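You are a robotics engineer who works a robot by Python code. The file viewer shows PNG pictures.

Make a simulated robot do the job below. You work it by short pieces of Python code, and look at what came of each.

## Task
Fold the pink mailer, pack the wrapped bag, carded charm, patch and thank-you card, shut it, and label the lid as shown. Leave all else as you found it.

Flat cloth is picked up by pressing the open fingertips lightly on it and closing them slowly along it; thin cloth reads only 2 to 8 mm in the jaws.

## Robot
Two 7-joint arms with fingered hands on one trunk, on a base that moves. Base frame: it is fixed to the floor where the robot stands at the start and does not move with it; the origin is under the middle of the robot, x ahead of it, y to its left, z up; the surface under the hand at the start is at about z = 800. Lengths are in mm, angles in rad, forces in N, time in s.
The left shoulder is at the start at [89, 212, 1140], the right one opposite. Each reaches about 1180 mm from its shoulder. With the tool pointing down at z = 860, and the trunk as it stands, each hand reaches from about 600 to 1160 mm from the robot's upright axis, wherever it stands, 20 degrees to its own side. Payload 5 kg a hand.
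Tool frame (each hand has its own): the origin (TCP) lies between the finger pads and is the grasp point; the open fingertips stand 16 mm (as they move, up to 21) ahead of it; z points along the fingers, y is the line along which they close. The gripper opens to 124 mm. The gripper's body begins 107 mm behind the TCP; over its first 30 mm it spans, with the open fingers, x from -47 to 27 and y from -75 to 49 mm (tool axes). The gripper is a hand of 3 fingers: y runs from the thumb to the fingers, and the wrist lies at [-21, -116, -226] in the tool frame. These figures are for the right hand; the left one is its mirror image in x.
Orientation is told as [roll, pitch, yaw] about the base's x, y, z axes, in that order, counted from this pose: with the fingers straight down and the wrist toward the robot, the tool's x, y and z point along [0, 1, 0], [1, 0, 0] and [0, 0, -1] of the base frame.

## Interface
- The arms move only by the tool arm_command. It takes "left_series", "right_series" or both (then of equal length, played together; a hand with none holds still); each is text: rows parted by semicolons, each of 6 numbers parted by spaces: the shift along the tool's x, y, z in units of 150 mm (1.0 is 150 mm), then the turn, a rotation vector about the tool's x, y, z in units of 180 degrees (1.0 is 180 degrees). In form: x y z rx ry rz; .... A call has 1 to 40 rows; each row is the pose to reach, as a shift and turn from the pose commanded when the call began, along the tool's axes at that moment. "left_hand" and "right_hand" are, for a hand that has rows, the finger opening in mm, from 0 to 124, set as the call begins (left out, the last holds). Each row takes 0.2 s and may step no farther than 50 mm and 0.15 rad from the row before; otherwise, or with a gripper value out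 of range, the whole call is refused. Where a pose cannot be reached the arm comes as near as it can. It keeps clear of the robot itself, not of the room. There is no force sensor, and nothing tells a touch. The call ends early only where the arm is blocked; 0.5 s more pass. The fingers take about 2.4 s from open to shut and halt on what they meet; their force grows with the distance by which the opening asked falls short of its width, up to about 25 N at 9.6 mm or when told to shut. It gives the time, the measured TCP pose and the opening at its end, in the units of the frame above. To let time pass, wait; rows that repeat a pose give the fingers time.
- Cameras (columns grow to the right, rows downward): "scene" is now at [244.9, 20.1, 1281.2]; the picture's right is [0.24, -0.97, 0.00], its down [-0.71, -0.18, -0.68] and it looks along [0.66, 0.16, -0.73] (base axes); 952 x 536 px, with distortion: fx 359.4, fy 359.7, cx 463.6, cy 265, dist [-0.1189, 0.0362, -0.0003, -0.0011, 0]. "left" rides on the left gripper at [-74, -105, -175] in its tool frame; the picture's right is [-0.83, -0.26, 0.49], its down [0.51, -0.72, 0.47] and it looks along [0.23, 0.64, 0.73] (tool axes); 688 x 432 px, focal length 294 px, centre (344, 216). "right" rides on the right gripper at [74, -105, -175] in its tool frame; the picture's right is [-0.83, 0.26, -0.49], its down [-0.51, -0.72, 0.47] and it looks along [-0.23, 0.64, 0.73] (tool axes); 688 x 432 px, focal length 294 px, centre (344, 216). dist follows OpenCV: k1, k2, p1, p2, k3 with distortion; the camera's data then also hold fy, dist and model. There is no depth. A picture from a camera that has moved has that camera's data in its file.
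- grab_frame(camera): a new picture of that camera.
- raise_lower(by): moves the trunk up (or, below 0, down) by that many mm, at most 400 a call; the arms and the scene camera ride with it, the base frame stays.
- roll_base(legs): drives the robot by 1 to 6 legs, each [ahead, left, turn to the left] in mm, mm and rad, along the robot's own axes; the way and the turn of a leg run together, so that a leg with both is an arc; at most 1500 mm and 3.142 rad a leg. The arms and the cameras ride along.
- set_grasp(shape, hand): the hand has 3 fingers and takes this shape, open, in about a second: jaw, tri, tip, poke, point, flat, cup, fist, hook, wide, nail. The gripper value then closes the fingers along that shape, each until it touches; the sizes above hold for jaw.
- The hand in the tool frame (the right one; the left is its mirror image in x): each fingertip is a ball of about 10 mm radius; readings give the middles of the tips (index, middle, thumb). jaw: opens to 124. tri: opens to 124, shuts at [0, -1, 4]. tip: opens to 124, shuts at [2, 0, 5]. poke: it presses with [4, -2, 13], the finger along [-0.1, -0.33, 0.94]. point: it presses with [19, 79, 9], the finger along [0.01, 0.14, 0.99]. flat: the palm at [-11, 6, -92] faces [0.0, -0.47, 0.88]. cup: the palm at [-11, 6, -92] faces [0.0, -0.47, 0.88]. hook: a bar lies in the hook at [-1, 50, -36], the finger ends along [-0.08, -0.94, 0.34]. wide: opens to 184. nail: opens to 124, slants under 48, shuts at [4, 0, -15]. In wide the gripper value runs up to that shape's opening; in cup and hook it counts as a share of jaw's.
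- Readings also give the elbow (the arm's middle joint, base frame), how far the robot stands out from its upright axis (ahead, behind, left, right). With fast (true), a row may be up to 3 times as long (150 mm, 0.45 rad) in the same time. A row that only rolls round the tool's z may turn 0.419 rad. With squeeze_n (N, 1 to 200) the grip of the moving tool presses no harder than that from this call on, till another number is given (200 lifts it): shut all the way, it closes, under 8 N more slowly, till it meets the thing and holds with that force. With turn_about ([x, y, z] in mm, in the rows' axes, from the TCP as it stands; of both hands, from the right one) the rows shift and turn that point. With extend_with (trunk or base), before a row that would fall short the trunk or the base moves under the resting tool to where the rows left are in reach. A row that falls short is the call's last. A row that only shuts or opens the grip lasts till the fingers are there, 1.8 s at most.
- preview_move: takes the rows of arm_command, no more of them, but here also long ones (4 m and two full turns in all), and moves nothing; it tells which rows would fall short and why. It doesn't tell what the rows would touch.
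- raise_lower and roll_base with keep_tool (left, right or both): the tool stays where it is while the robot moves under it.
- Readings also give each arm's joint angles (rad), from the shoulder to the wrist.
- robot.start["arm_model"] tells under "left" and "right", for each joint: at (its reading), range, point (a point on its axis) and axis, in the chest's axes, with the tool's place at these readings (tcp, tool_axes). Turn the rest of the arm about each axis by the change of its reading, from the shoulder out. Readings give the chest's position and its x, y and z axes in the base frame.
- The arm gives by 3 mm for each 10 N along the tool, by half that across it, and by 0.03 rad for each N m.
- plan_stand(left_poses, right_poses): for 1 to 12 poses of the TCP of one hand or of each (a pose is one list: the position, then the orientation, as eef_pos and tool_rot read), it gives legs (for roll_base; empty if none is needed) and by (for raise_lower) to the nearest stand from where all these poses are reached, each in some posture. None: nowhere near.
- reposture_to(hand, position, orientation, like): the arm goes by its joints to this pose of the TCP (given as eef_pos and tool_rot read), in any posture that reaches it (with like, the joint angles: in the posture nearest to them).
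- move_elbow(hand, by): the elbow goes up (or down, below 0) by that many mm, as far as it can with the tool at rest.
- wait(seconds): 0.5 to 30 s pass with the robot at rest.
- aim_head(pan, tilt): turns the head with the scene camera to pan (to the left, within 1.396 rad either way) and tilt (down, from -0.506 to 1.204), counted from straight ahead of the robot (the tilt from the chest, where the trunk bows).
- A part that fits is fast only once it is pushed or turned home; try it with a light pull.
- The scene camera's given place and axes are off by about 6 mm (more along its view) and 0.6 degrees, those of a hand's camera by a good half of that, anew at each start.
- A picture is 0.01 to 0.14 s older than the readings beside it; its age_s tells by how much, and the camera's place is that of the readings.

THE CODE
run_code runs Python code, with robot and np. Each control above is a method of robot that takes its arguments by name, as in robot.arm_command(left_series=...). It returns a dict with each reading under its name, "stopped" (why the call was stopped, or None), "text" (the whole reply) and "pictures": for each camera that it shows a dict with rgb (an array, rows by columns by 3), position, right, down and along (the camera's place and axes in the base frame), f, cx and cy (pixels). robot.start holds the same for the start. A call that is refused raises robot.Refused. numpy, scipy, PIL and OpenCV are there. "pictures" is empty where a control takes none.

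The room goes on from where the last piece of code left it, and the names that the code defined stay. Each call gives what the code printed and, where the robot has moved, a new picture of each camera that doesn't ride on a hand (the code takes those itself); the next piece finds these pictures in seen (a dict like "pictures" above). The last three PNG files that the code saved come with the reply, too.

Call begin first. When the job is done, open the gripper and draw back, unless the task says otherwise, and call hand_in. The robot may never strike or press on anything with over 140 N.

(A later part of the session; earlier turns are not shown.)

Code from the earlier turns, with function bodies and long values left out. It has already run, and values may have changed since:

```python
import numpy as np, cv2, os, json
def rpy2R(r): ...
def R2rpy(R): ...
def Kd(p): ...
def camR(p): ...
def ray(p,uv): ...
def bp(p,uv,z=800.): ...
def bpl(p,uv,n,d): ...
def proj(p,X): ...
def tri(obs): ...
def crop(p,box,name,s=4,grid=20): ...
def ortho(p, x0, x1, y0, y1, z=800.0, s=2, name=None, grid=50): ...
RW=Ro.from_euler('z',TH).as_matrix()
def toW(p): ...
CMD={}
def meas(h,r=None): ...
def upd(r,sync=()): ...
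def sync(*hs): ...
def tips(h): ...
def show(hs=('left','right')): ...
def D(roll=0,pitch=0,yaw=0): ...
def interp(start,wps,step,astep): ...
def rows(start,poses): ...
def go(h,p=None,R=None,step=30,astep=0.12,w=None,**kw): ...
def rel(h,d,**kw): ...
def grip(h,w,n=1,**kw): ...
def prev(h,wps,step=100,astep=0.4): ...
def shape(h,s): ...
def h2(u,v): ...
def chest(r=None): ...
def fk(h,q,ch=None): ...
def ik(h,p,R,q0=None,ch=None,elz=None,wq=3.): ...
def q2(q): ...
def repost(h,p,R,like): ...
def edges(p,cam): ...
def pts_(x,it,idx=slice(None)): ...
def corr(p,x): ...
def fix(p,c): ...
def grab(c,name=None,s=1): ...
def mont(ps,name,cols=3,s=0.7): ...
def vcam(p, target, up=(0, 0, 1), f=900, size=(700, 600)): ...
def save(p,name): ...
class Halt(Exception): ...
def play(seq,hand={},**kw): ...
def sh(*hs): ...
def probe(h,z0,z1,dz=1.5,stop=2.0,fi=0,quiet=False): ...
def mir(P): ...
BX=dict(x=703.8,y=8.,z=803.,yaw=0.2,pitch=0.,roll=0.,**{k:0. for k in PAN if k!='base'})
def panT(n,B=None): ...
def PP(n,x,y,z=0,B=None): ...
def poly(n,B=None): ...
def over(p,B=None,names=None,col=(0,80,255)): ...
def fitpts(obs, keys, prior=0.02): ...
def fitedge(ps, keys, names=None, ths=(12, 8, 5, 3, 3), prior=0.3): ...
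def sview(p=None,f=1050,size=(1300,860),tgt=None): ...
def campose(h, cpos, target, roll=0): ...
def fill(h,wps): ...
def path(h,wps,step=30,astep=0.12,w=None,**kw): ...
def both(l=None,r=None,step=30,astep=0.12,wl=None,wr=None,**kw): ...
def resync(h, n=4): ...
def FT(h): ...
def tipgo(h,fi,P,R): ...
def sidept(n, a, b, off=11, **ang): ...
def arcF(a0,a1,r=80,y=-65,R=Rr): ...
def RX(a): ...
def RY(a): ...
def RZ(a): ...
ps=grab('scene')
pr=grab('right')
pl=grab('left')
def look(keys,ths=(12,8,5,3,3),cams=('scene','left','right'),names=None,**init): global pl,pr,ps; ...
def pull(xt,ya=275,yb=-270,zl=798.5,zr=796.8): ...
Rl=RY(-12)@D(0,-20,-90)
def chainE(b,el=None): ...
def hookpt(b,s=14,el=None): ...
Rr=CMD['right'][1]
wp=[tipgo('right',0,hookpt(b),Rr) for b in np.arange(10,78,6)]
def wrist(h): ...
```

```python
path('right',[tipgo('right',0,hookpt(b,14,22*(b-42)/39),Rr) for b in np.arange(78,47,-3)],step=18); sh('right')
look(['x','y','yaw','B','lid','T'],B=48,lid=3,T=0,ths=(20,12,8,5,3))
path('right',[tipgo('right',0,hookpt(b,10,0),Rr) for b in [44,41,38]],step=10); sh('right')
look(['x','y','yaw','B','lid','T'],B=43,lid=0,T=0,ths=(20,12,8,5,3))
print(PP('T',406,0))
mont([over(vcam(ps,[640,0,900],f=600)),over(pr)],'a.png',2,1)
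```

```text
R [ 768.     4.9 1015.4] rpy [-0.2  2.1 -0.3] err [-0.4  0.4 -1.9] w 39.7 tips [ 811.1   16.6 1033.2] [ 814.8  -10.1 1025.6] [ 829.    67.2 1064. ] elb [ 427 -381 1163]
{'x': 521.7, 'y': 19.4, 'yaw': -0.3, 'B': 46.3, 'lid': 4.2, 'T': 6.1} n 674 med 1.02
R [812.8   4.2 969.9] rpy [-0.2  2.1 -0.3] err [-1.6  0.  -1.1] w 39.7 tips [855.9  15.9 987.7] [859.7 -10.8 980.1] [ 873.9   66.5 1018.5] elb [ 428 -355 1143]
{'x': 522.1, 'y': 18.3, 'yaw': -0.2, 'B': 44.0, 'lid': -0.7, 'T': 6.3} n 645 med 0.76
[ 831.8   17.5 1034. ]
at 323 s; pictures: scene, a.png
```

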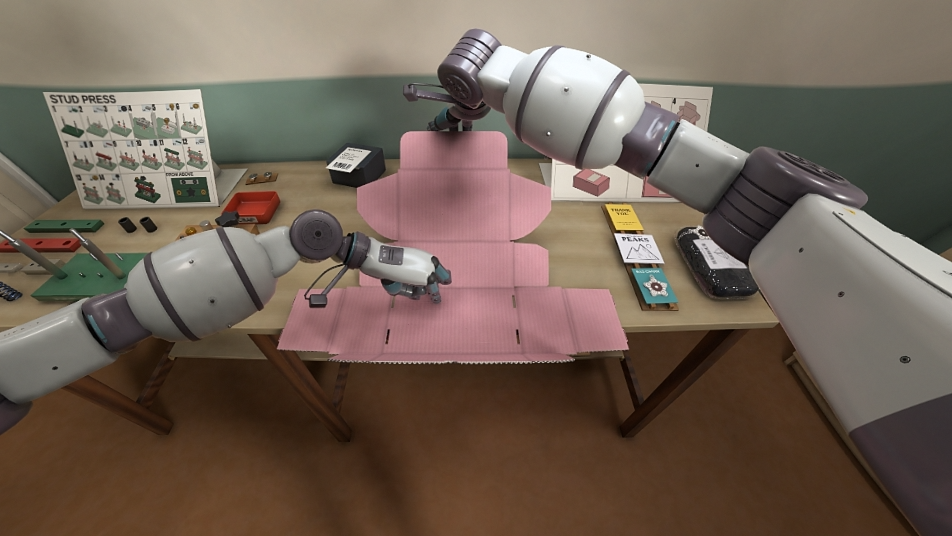

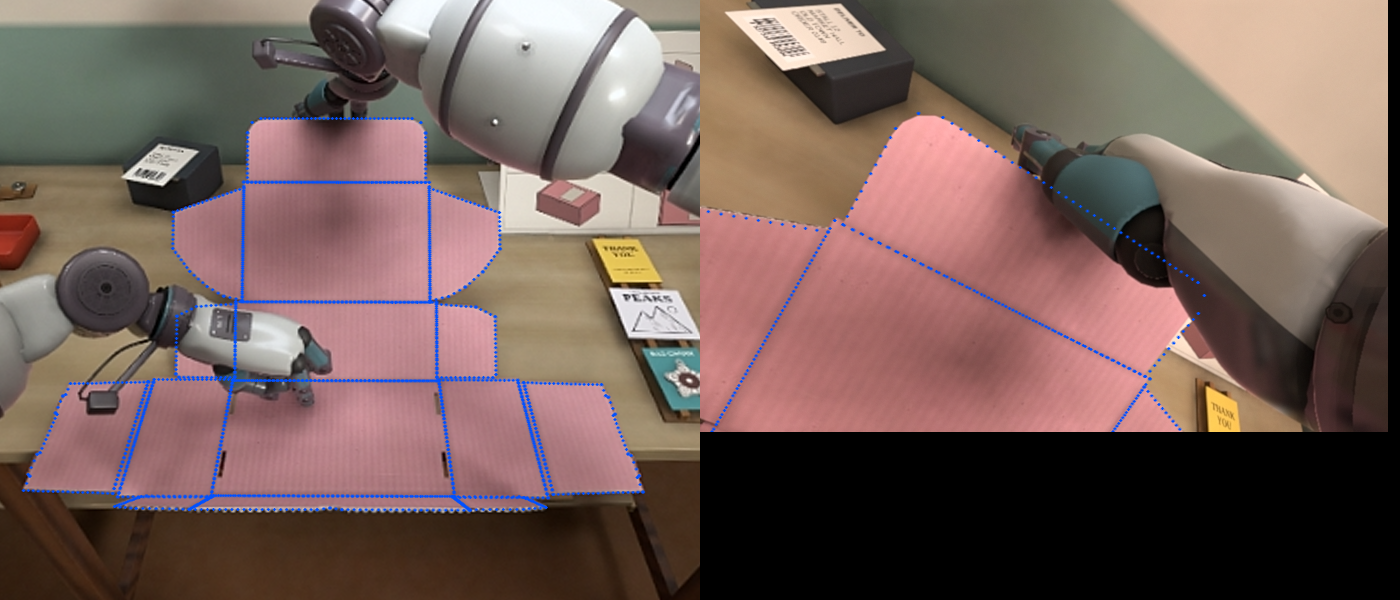

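```python
path('right',[(CMD['right'][0]+[25,0,5],None),(CMD['right'][0]+[35,0,60],None),(CMD['right'][0]+[20,0,120],None),([700,-330,1080],None)],step=30)
look(['x','y','yaw','B','lid','T','F'],ths=(12,8,5,3))
rel('left',[0,0,14],step=4)
look(['x','y','yaw','B','pitch'])
path('left',[([550,40,870],None),([545,22,860],D(0,-1,-94.5))],step=20)
shape('left','wide');grip('left',184,3);resync('left',3)
R=D(0,-1,-94.5)
def wpose(x,z,y=None): 
    F=FT('left');m=(F[1]+F[2])/2
    return (np.array([x,BX['y'] if y is None else y,z])-R@m,R)
hx=BX['x']+77.5
path('left',[wpose(hx-25,850),wpose(hx-20,821)],step=15);sh('left')
path('left',[wpose(hx+60,821)],step=8);sh('left')
look(['x','y','yaw','B','F'],x=BX['x']+58,pitch=0,ths=(20,12,8,5,3))
save(over(sview(ps,f=850)),'a.png')
```

```text
{'x': 521.9, 'y': 17.1, 'yaw': -0.0, 'B': 41.5, 'lid': 3.1, 'T': 3.3, 'F': 53.9} n 723 med 0.81
{'x': 522.1, 'y': 17.7, 'yaw': -0.1, 'B': 41.4, 'pitch': -0.1} n 770 med 0.65
L [569.8  18.7 799.8] rpy [  0.2  -0.8 -94.5] err [-1.5  1.4 -3.2] w 183.2 tips [553.6 -80.4 819.9] [578.  -82.7 819.1] [577.9 120.8 816.7] elb [ 333  489 1060]
L [652.4  19.2 801.4] rpy [  0.2  -0.8 -94.5] err [ 1.1  1.9 -1.6] w 183.3 tips [636.2 -79.9 821.5] [659.6 -83.4 820.6] [661.1 122.4 820.6] elb [ 367  446 1066]
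{'x': 573.9, 'y': 21.5, 'yaw': -0.6, 'B': 46.1, 'F': 53.9} n 374 med 0.92
at 339 s; pictures: scene, a.png
```

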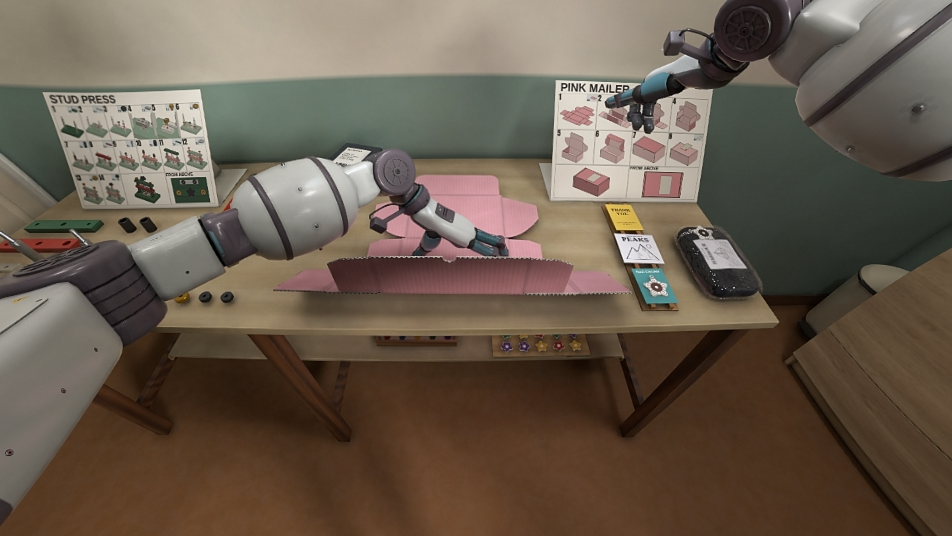

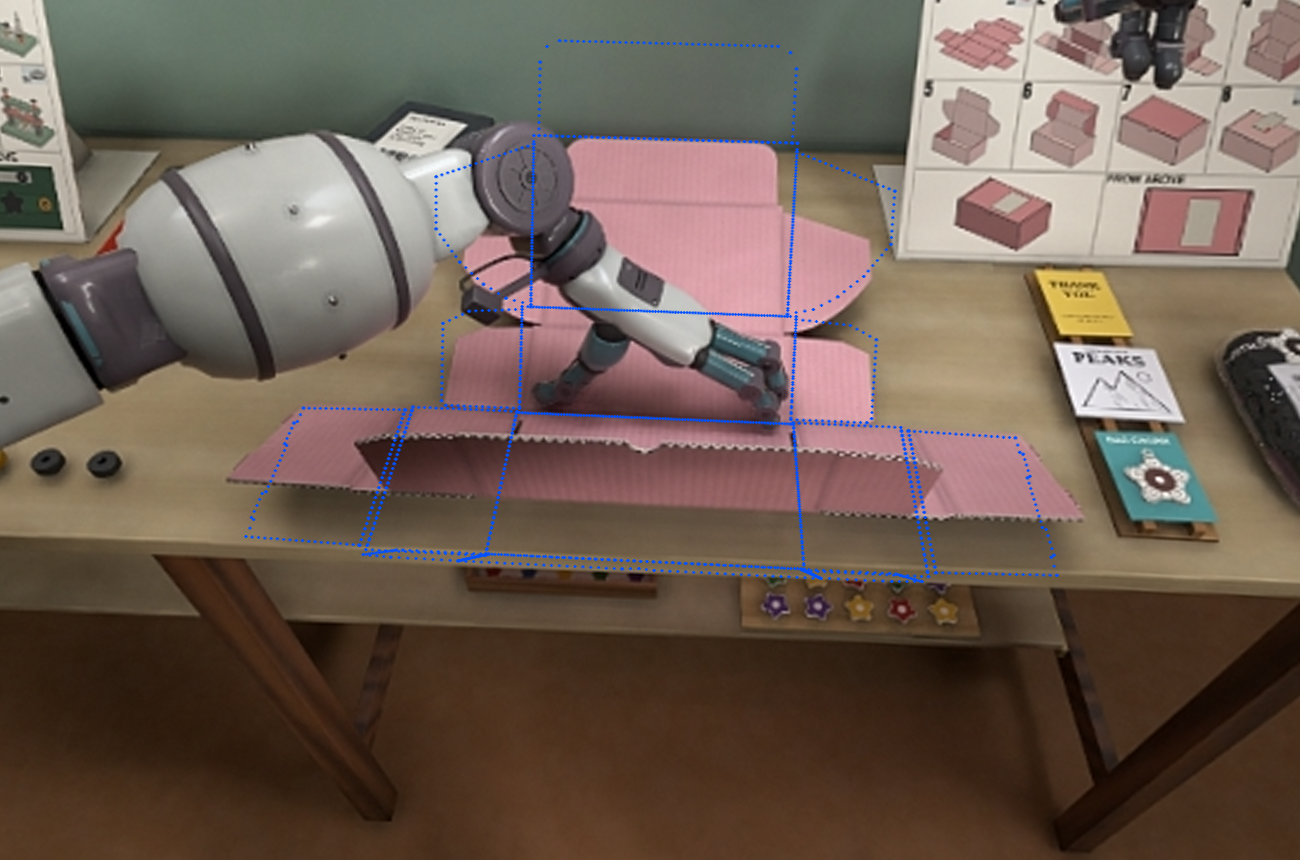

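```python
path('left',[wpose(hx+52,828),wpose(hx+40,835),wpose(hx+30,860)],step=3);sh('left')
look(['x','y','yaw','B','F'],x=572,B=42,pitch=0,ths=(25,15,8,5,3))
save(over(sview(ps,f=850)),'a.png')
```

```text
L [622.   22.7 840.6] rpy [  0.3  -0.8 -94.5] err [ 0.5  1.6 -0.3] w 183.2 tips [606.1 -77.3 862.7] [629.2 -79.9 859.8] [630.7 126.  859.8] elb [ 357  469 1084]
{'x': 569.7, 'y': 16.9, 'yaw': -2.0, 'B': 23.6, 'F': 48.2} n 268 med 1.28
at 343 s; pictures: scene, a.png
```

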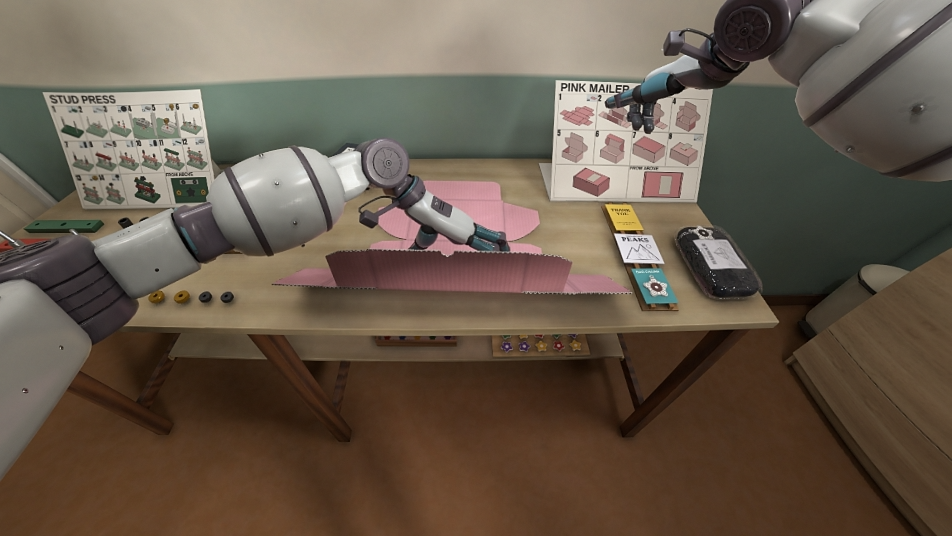

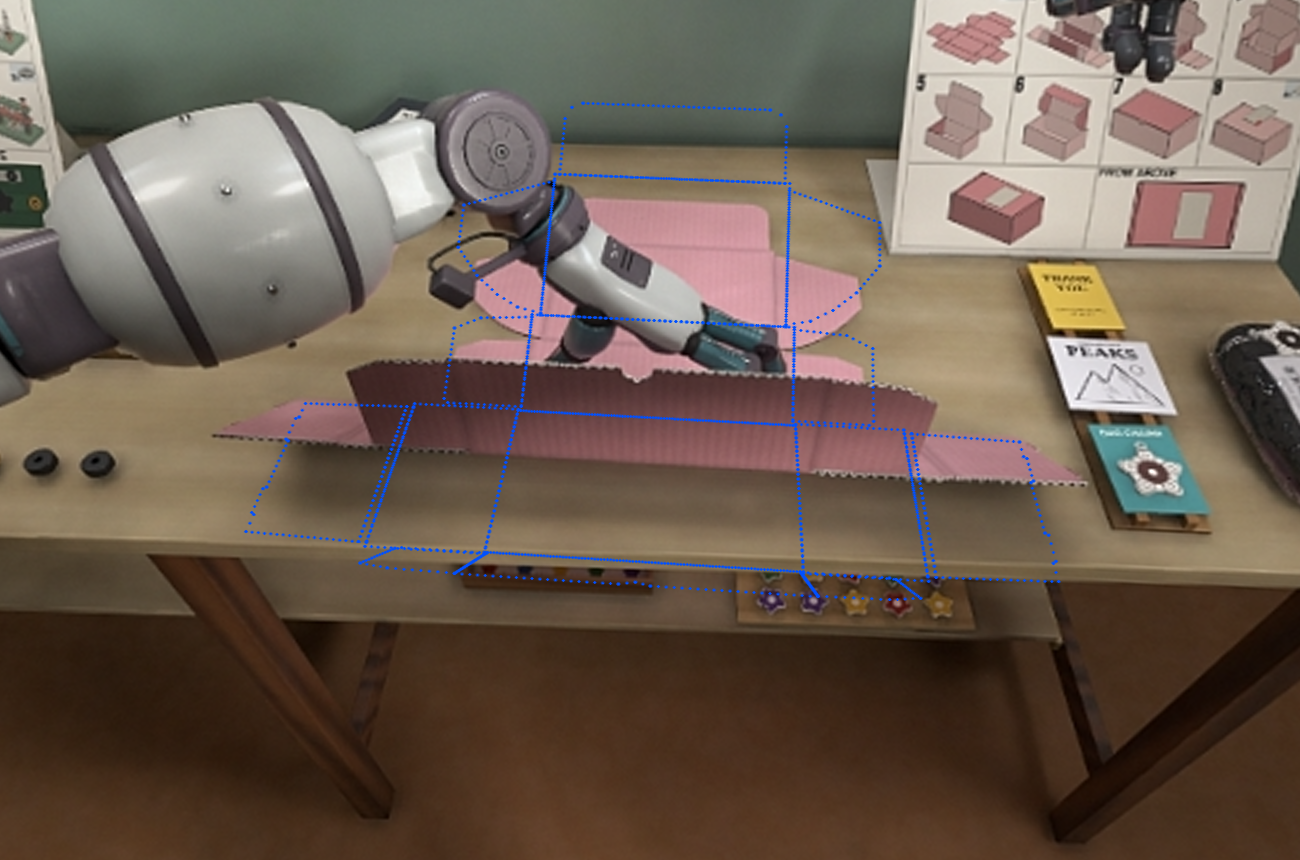

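```python
def setrock(hx,a):
    BX.update(pitch=a,x=hx-77.5*np.cos(np.radians(a)),z=802+77.5*np.sin(np.radians(a)),B=a,lid=0,T=0)
setrock(650,42);BX.update(F=53,yaw=-1)
look(['x','y','z','yaw','pitch','B'],ths=(20,12,8,5,3))
hx=PP('base',77.5,0)[0];print(hx)
wp=[]
for a in np.linspace(BX['pitch']-3,0,9):
    a_=np.radians(a);r=66
    wp.append(wpose(hx-r*np.cos(a_)+12*np.sin(a_),802+r*np.sin(a_)+12*np.cos(a_)))
print(wp[0][0],CMD['left'][0])
path('left',wp,step=5);sh('left')
look(['x','y','yaw','B','F','lid'],x=hx-77.5,z=802,B=42,pitch=0,ths=(25,15,8,5,3))
save(over(sview(ps,f=850)),'a.png')
```

```text
{'x': 582.2, 'y': 20.5, 'z': 848.7, 'yaw': -2.0, 'pitch': 35.8, 'B': 37.7} n 782 med 0.7
645.0398077324443
[588.   20.1 828.7] [621.5  21.1 840.9]
L [571.1  22.7 794.9] rpy [  0.2  -0.6 -94.6] err [0.1 2.5 0. ] w 183.1 tips [554.3 -76.8 815.4] [578.3 -80.  813.8] [579.9 125.8 814.4] elb [ 333  489 1057]
{'x': 566.1, 'y': 20.8, 'yaw': -1.9, 'B': 37.2, 'F': 54.2, 'lid': 2.7} n 846 med 0.95
at 346 s; pictures: scene, a.png
```

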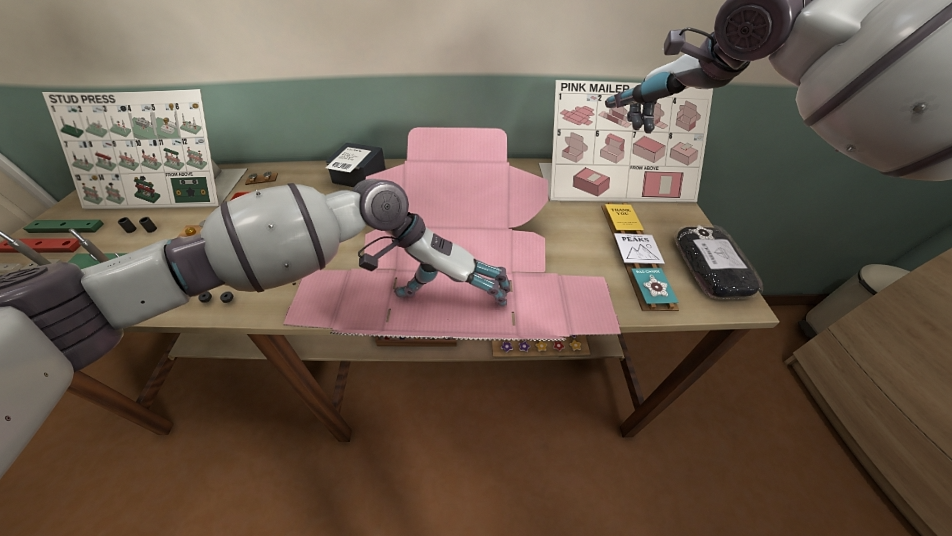

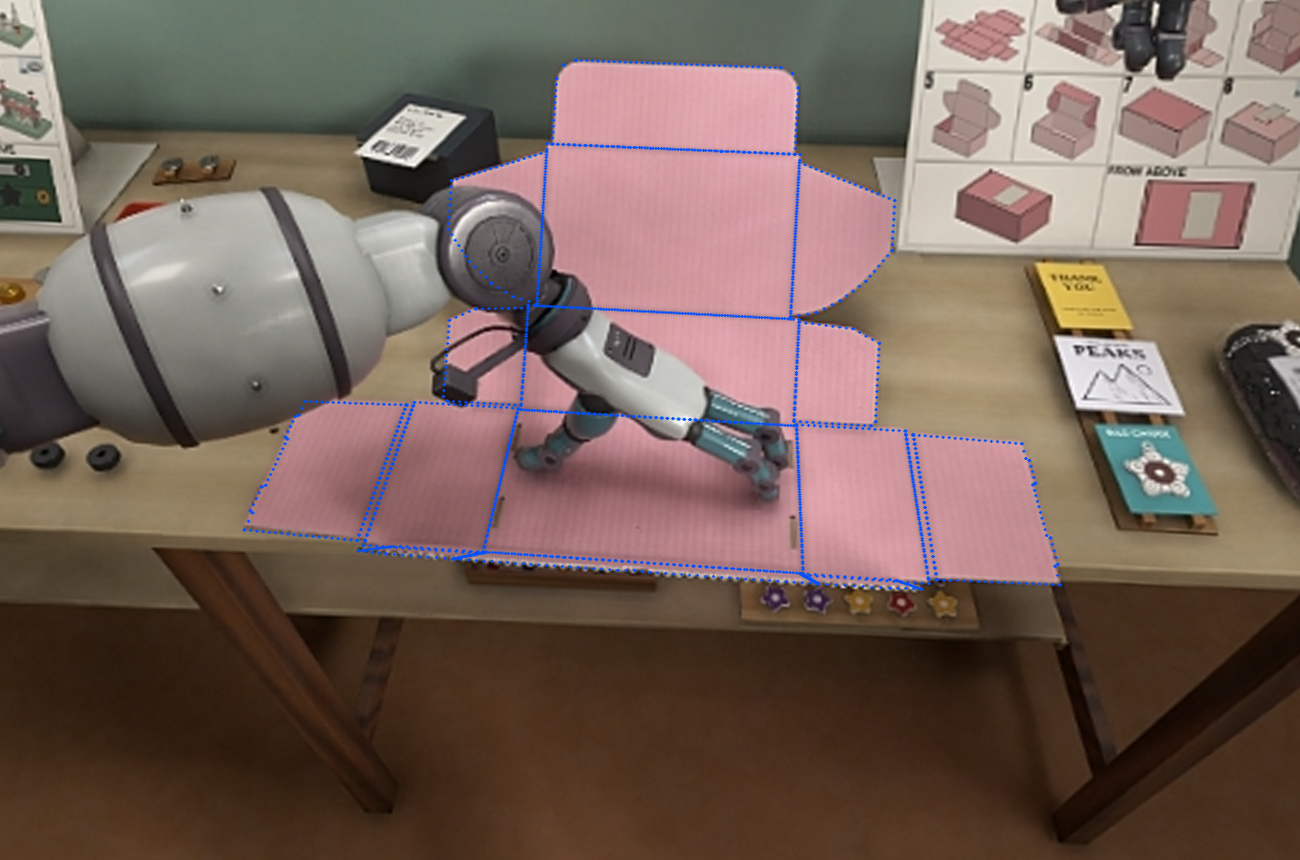

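```python
path('left',[wpose(580,817),wpose(603,817),wpose(603,806.5)],step=5);sh('left')
go('right',[600,-300,1000],D(0,-20,20),step=40)
shape('right','poke');print(FT('right'))
def arcF(a0,a1,r=78,y=-5):
    out=[]
    for a in np.linspace(a0,a1,int(abs(a1-a0)/5)+2):
        out.append(tipgo('right',0,sidept('F',-77.5-r,y,off=10.5,F=a),D(0,np.interp(a,[54,90,135,160],[-60,-52,-35,-22]),30)))
    return out
w0=arcF(40,50)
pre=[(w0[0][0]+[-20,-60,100],w0[0][1]),(w0[0][0]+[-20,0,10],w0[0][1])]
print(prev('right',pre+w0+arcF(50,160)[::4]))
path('right',pre+w0,step=35);sh()
look(['x','y','yaw','F','B'])
save(over(sview(ps,f=850)),'a.png')
```

```text
L [594.4  21.1 791.6] rpy [  0.3  -1.  -94.5] err [-0.6  0.6  4.2] w 183.3 tips [577.6 -78.3 812.7] [601.2 -82.  812.7] [601.9 125.3 809.5] elb [ 344  479 1059]
[[  3.6   4.5   5.4]
 [-12.9  -4.5 -50.8]
 [ 19.3   1.4 -43. ]]
right hand would fall short: row 3, 4 (row 3: joint 4 at its end (1 is at the shoulder); short by 40.0 mm and 0.087 rad; another posture of the arm reaches the last pose; with extend_with the robot looks for a place from which the rows are in reach)
right fingertips at the last pose, as now bent (base frame): [[515.0, 182.0, 854.0], [504.0, 144.0, 898.0], [485.0, 172.0, 894.0]]
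right p [ 477.8 -146.8  961. ] rpy [  0.8 -44.9  26. ] err [  52.8 -160.5  108.2] [-6.6 13.5 -3.4] w 0.1 elb [  76.7 -665.  1109.4] q [1.009, 1.302, -1.093, 2.508, -0.492, -0.703, 1.593]
Traceback (most recent call last):
  File "code51", line 13, in <module>
    path('right',pre+w0,step=35);sh()
    ~~~~^^^^^^^^^^^^^^^^^^^^^^^^
Halt: None['right hand out of reach, approached as far as the arm can: row 7 (row 7: joint 4 at its end (1 is at the shoulder); short by 31.0 mm and 0.07 rad)']
at 353 s; pictures: scene
```

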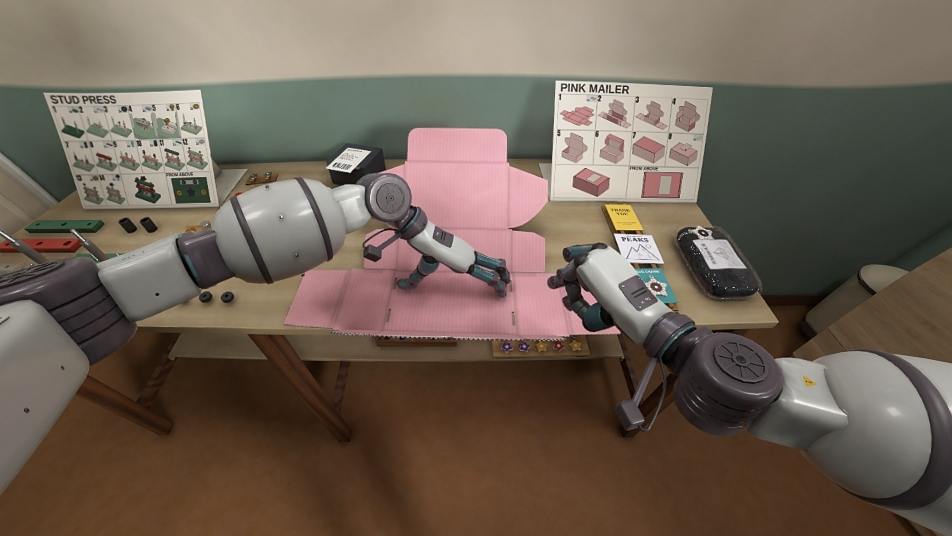

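```python
def chk(h,wps):
    t=prev(h,fill(h,wps),step=120,astep=0.5).split('\n')[0]
    if 'every row is in reach' not in t: raise Halt(t)
def roll(dx,dy=0,keep='both'):
    r=robot.roll_base(legs=[[dx,dy,0]],**({'keep_tool':keep} if keep else {}));upd(r)
    b=r['robot x, y, heading'];print('base',RW.T@np.array([b[0],b[1],0]),b[2],r['stopped'])
    if not keep: sync()
path('left',[wpose(603,820)],step=5)
roll(-110);resync('right',2);resync('left',3)
path('left',[wpose(603,806.5)],step=5)
chk('right',pre+w0+arcF(50,160)[::4])
path('right',pre+w0,step=35);sh()
upd(robot.aim_head(pan=0,tilt=0.75))
look(['x','y','yaw','F','B'])
save(over(sview(ps,f=950)),'a.png')
```

```text
base [-198.7    3.3    0. ] 0.312 None
L [595.8  20.6 793.6] rpy [  0.   -0.8 -94.8] err [ 0.4 -0.2  4.9] w 183.6 tips [578.8 -78.7 814.4] [602.9 -81.2 813.6] [604.3 123.4 811.9] elb [ 278  407 1062]
R [425.   13.7 851.6] rpy [  0.1 -59.9  29.9] err [ 0.  -0.1 -1.2] w 0.1 tips [425.1  20.1 850.4] [386.7 -21.1 874.8] [382.4  -1.3 872.2] elb [   7 -522  895]
{'x': 569.0, 'y': 22.7, 'yaw': -2.3, 'F': 53.9, 'B': 36.9} n 842 med 1.18
at 365 s; pictures: scene, a.png
```

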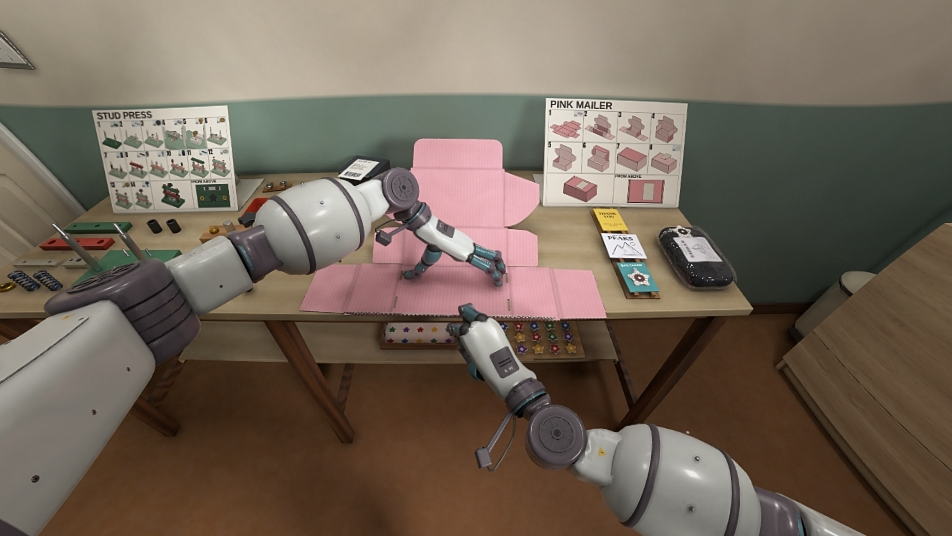

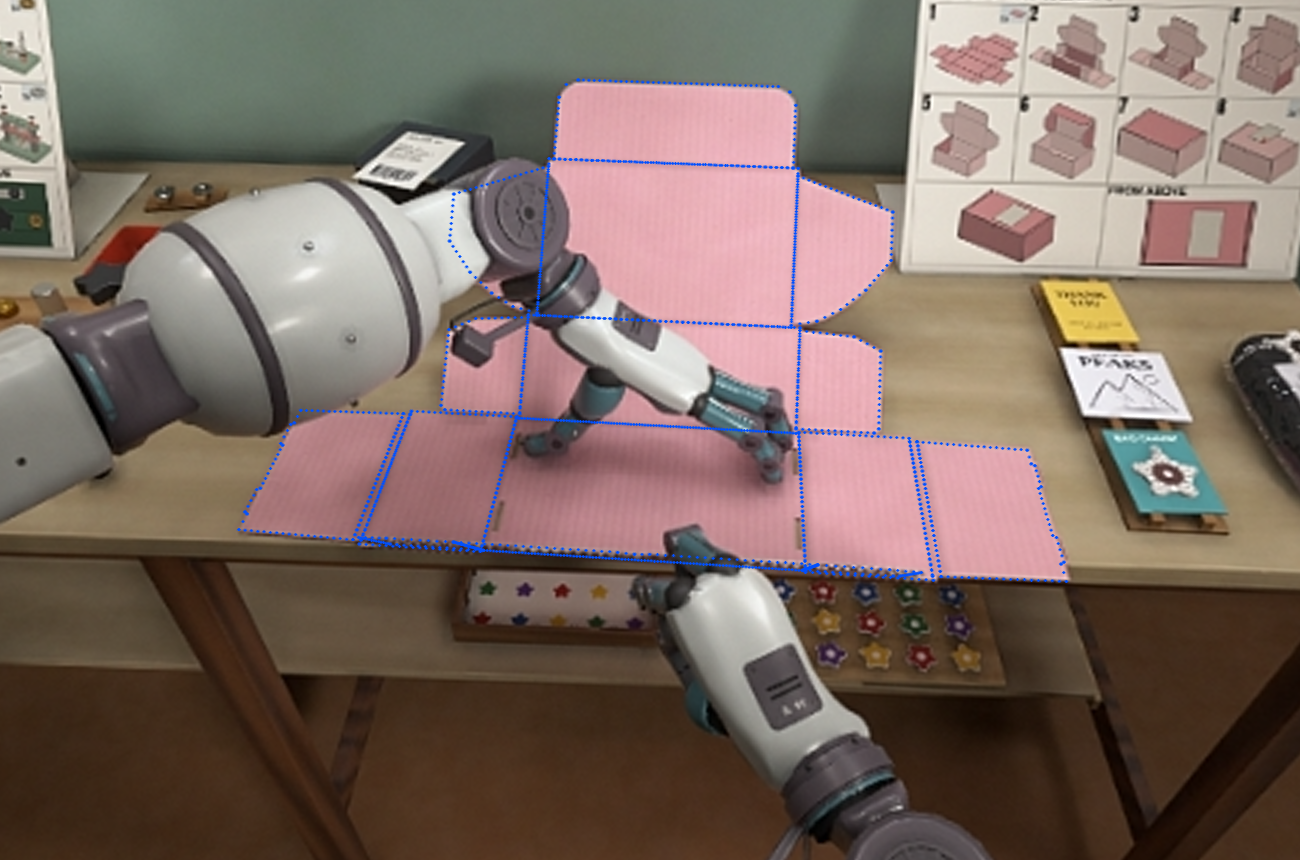

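```python
path('right',arcF(50,90,y=-25),step=10);look(['x','y','yaw','F'],F=90);sh()
path('right',arcF(90,122,y=-25),step=10);look(['x','y','yaw','F'],F=122);sh()
mont([over(vcam(ps,[560,0,850],f=1000)),over(pl),pr],'a.png',2,1)
```

```text
{'x': 568.5, 'y': 21.7, 'yaw': -2.1, 'F': 91.6} n 643 med 0.96
L [595.7  20.8 794. ] rpy [  0.   -0.9 -94.8] err [ 0.3 -0.1  5.3] w 183.3 tips [578.7 -78.5 815. ] [603.7 -82.3 813.7] [604.2 123.6 812.1] elb [ 278  407 1062]
R [478.2  -4.9 883.6] rpy [  0.1 -52.   29.8] err [-0.5  0.1  2. ] w 0.1 tips [479.3   0.7 882. ] [443.  -37.8 913.6] [437.  -18.9 910.9] elb [  68 -541  949]
{'x': 566.8, 'y': 21.7, 'yaw': -1.8, 'F': 121.5} n 821 med 0.88
L [595.6  20.5 793.9] rpy [  0.   -0.9 -94.7] err [ 0.3 -0.4  5.2] w 183.3 tips [578.8 -78.9 814.9] [602.9 -81.1 813.2] [603.9 123.3 812. ] elb [ 278  407 1062]
R [518.5  -5.6 878.6] rpy [ -0.2 -40.1  30.4] err [-2.1  1.3  1.7] w 0.1 tips [519.2  -0.3 876.2] [489.7 -35.  917.7] [482.9 -16.5 914.1] elb [ 135 -537 1000]
at 369 s; pictures: scene, a.png
```

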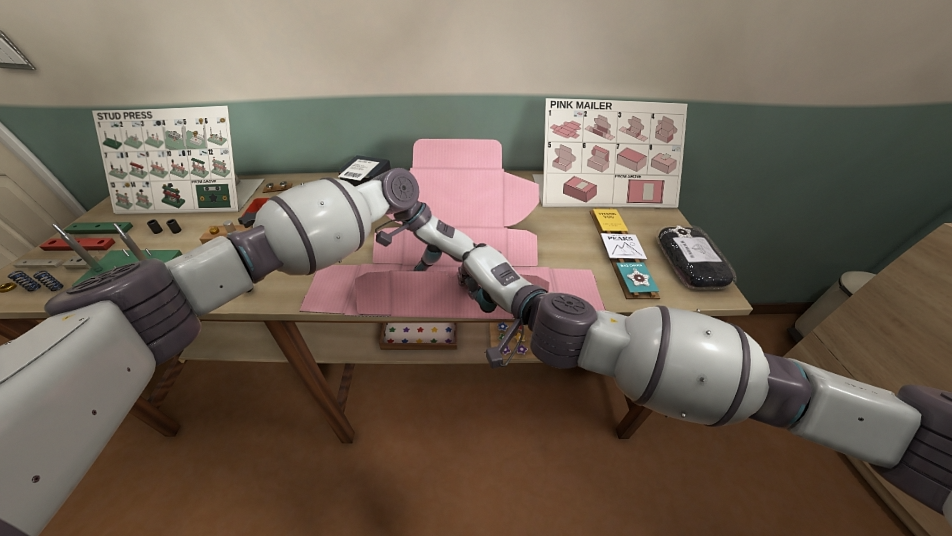

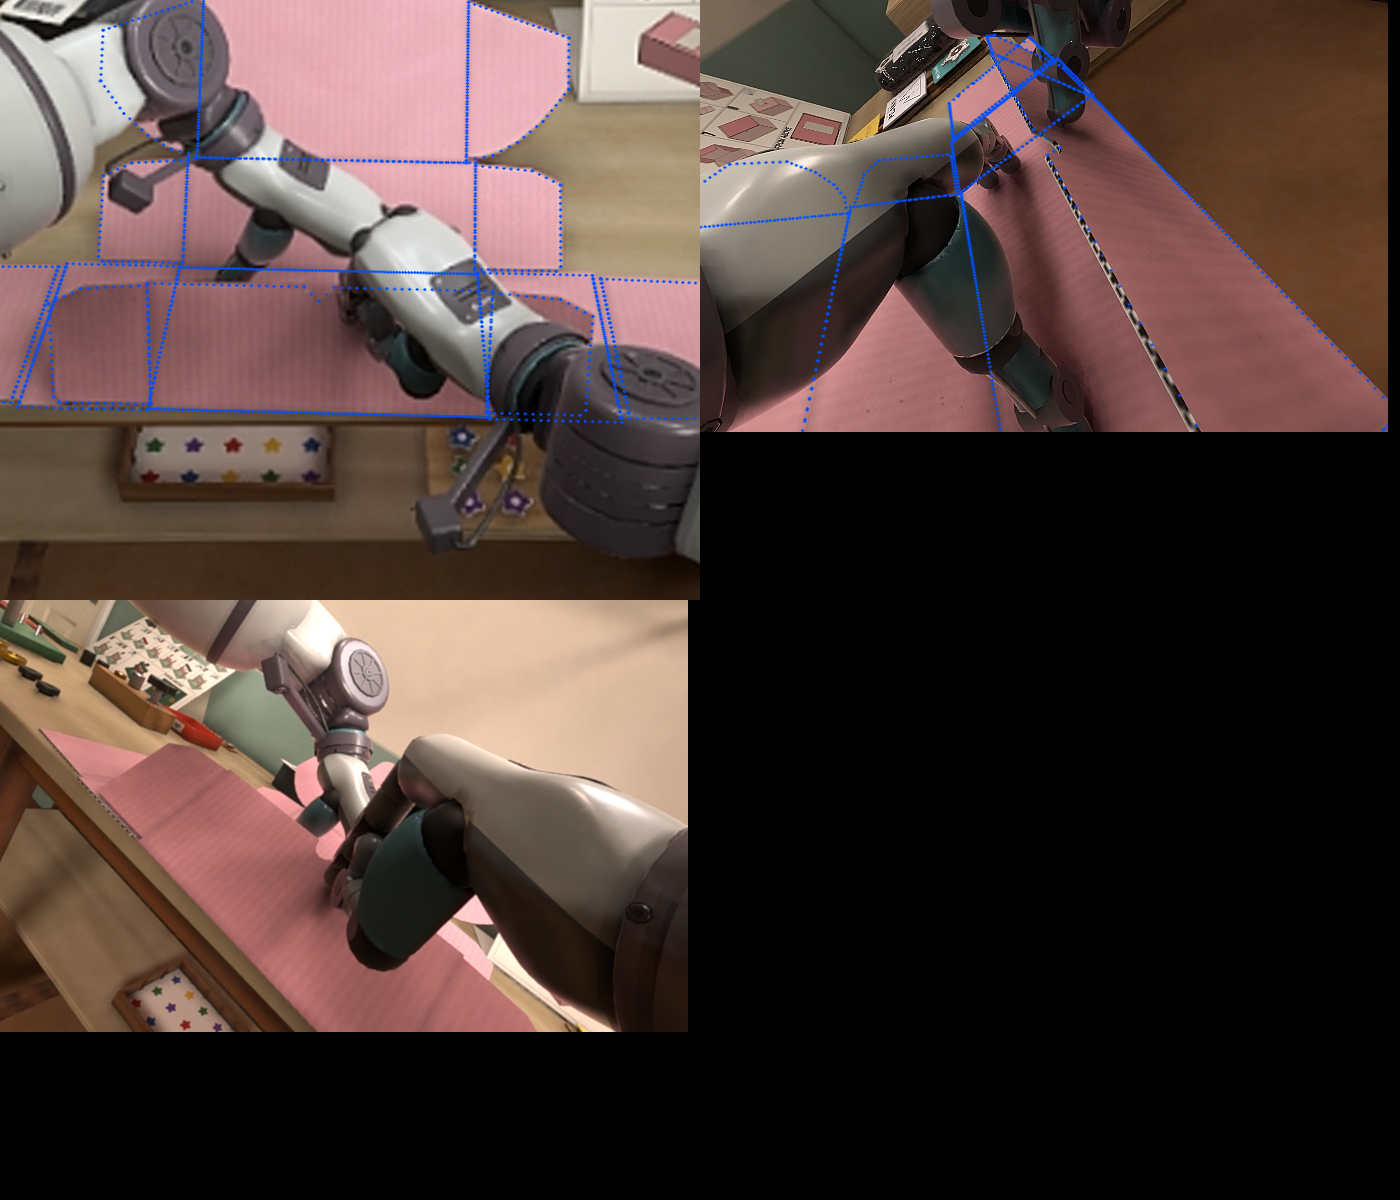

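```python
path('right',arcF(122,133,y=-25),step=10);look(['x','y','yaw','F'],F=133);sh()
path('right',arcF(133,62,y=-25),step=14);look(['x','y','yaw','F'],F=82,ths=(25,15,8,5,3))
upd(robot.wait(seconds=5));look(['F'])
upd(robot.wait(seconds=15));look(['F'])
mont([over(vcam(ps,[560,0,850],f=1000)),over(pl)],'a.png',2,1)
```

```text
{'x': 566.9, 'y': 21.9, 'yaw': -2.0, 'F': 131.4} n 812 med 0.89
L [595.7  20.8 794.2] rpy [  0.   -0.9 -94.7] err [ 0.3 -0.1  5.5] w 183.2 tips [578.9 -78.6 815.2] [602.5 -81.6 814.3] [604.  123.6 812.3] elb [ 278  407 1062]
R [531.8  -6.2 873.4] rpy [ -0.1 -35.8  30.1] err [-0.6  1.3  3.6] w 0.1 tips [533.3  -0.5 871.2] [505.6 -34.1 915.3] [498.7 -15.7 911.5] elb [ 154 -536 1017]
{'x': 568.9, 'y': 21.6, 'yaw': -1.9, 'F': 88.7} n 708 med 1.03
{'F': 88.7} n 721 med 1.02
{'F': 88.6} n 698 med 1.04
at 395 s; pictures: scene, a.png
```

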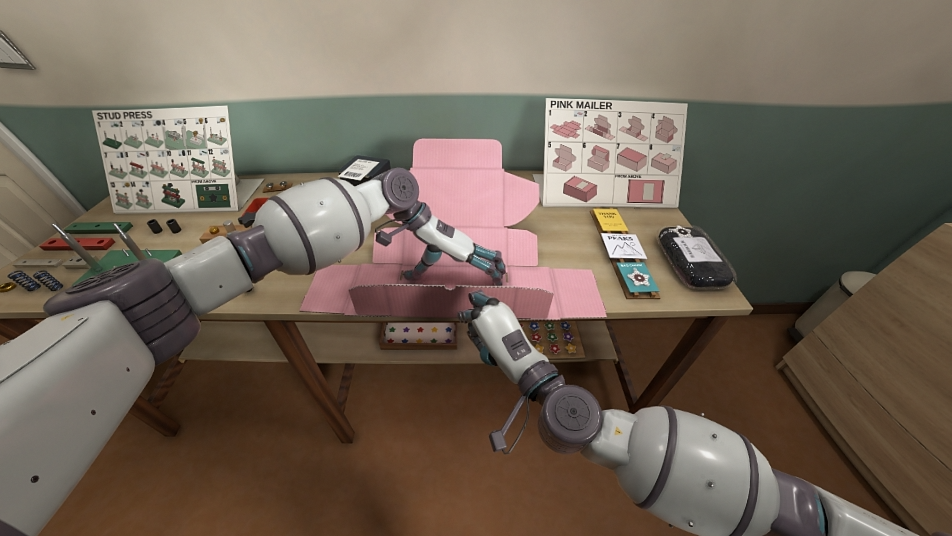

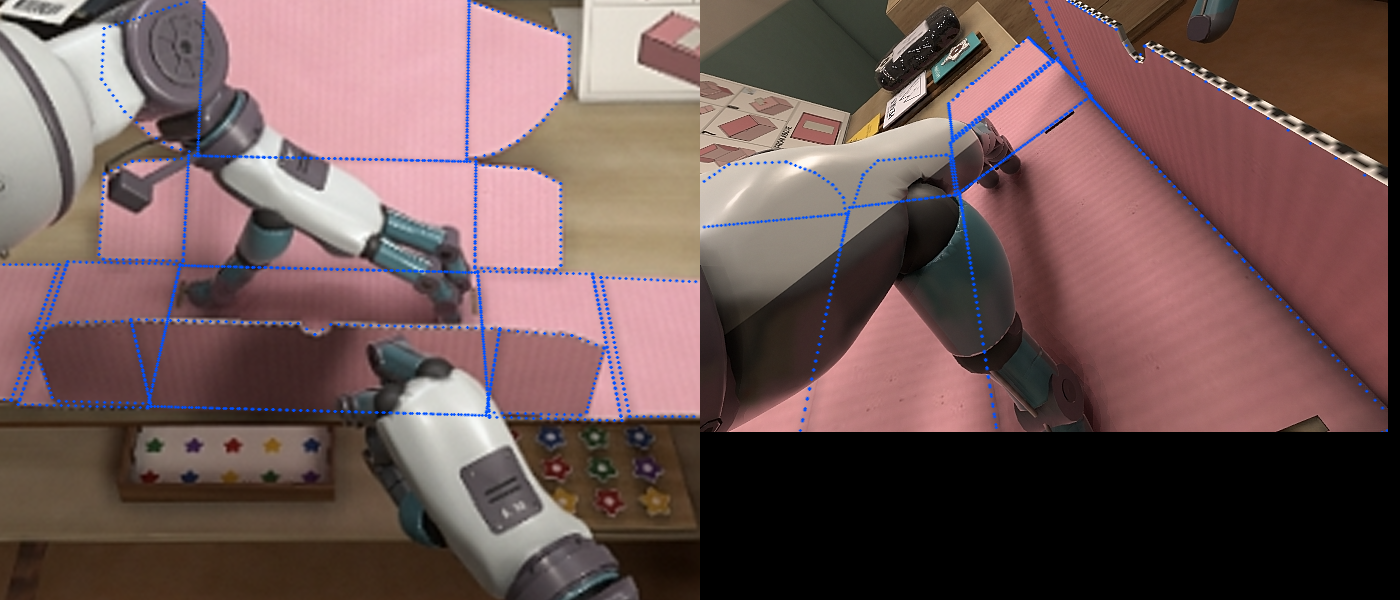

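```python
path('right',[(CMD['right'][0]+[-10,-10,40],None),([470,-30,970],D(0,-10,-2))],step=25)
shape('right','jaw');grip('right',36,3);print(FT('right'))
g=PP('F',-77.5-80,-40,-1)
Rr=D(0,-8,BX['yaw'])
path('right',[(g+[-6,0,70],Rr),(g+[-1,0,2],Rr)],step=15)
grip('right',0,2,squeeze_n=12);sh('right')
path('left',[wpose(603,830),wpose(603,900),([640,250,930],D(0,-1,-50))],step=25)
look(['x','y','yaw','F','B'])
dx=670-BX['x']
go('right',CMD['right'][0]+[dx,-4,0.5],D(0,-8,0.5),step=8);sh('right')
look(['x','y','yaw','F','B'],x=670,yaw=0,y=BX['y'],ths=(20,12,8,5,3))
save(over(sview(ps,f=950)),'a.png')
```

```text
[[  7.7  26.9   4.1]
 [-14.2  28.3   4.5]
 [  0.1 -27.6   3.2]]
R [486.3 -16.4 883.9] rpy [-0.1 -8.1 -2. ] err [ 0.1 -0.8 -0.1] w 1.0 tips [494.2  -8.7 880.8] [493.5 -32.7 879.7] [475.2 -15.7 879.5] elb [ 202 -437  964]
{'x': 568.5, 'y': 21.1, 'yaw': -2.0, 'F': 87.0, 'B': 36.8} n 1029 med 0.83
R [586.6 -19.4 885.3] rpy [ 0.2 -8.   0.6] err [-1.   0.3  0.8] w 1.6 tips [594.2 -11.3 882.2] [593.7 -34.  881.7] [575.5 -19.2 880.9] elb [ 229 -418  984]
{'x': 665.9, 'y': 14.6, 'yaw': -3.9, 'F': 90.3, 'B': 36.6} n 876 med 0.86
at 412 s; pictures: scene, a.png
```

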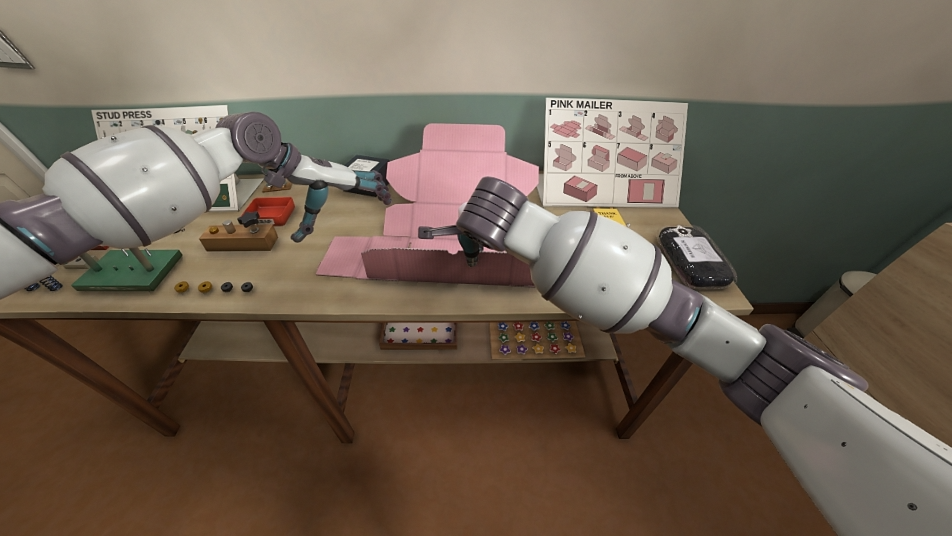

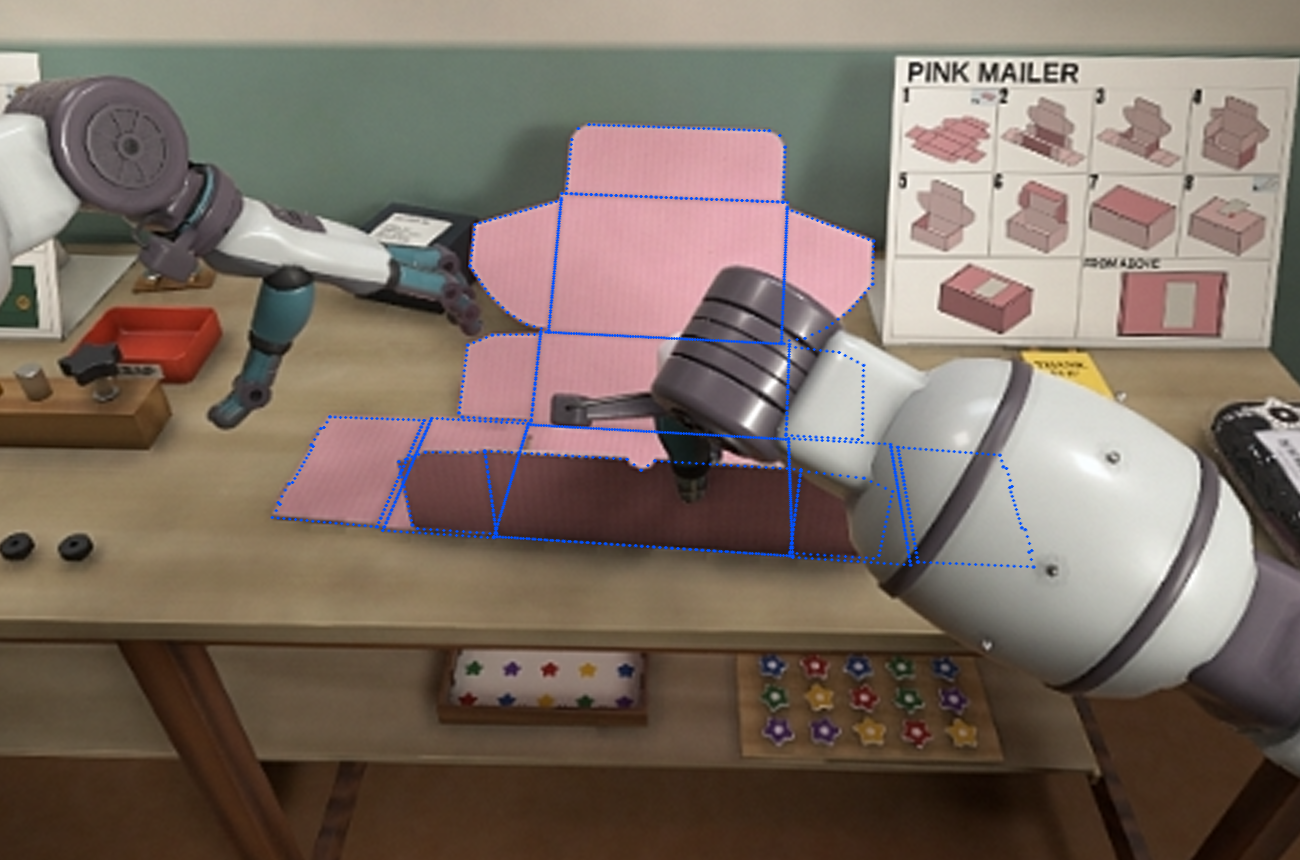

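```python
rel('right',[0,-13,0],step=4)
look(['x','y','yaw','F','B'],yaw=0,y=8,ths=(15,8,5,3))
shape('left','jaw');grip('left',96,3);print(FT('left'))
c=PP('IL',0,292);Rl=D(0,-1,BX['yaw'])
path('left',[([c[0],c[1],880],Rl)],step=30);resync('left',3)
path('left',[([c[0],c[1],826],Rl),([c[0],c[1],813],Rl)],step=8);sh('left')
grip('right',40,2);path('right',[(CMD['right'][0]+[-8,0,70],None),([640,-120,1060],D(0,0,0))],step=25)
shape('right','hook')
look(['x','y','yaw','F','B','lid','T'])
print(PP('T',406,0));save(over(sview(ps,f=950)),'a.png')
```

```text
{'x': 667.4, 'y': 3.5, 'yaw': -2.4, 'F': 88.8, 'B': 37.1} n 925 med 0.85
[[ -8.   57.6   4.7]
 [ 15.3  57.1   5. ]
 [  0.3 -58.5   3.2]]
L [680.6 295.3 818.3] rpy [-0.1 -0.9 -2.5] err [0.9 0.1 5.3] w 96.0 tips [737.9 284.9 814.5] [738.9 308.6 815. ] [621.5 297.7 814. ] elb [ 189  550 1110]
{'x': 667.7, 'y': 2.5, 'yaw': -2.2, 'F': 87.8, 'B': 38.7, 'lid': 1.9, 'T': -1.9} n 1073 med 0.8
[ 998.1  -10.4 1011.3]
at 428 s; pictures: scene, a.png
```

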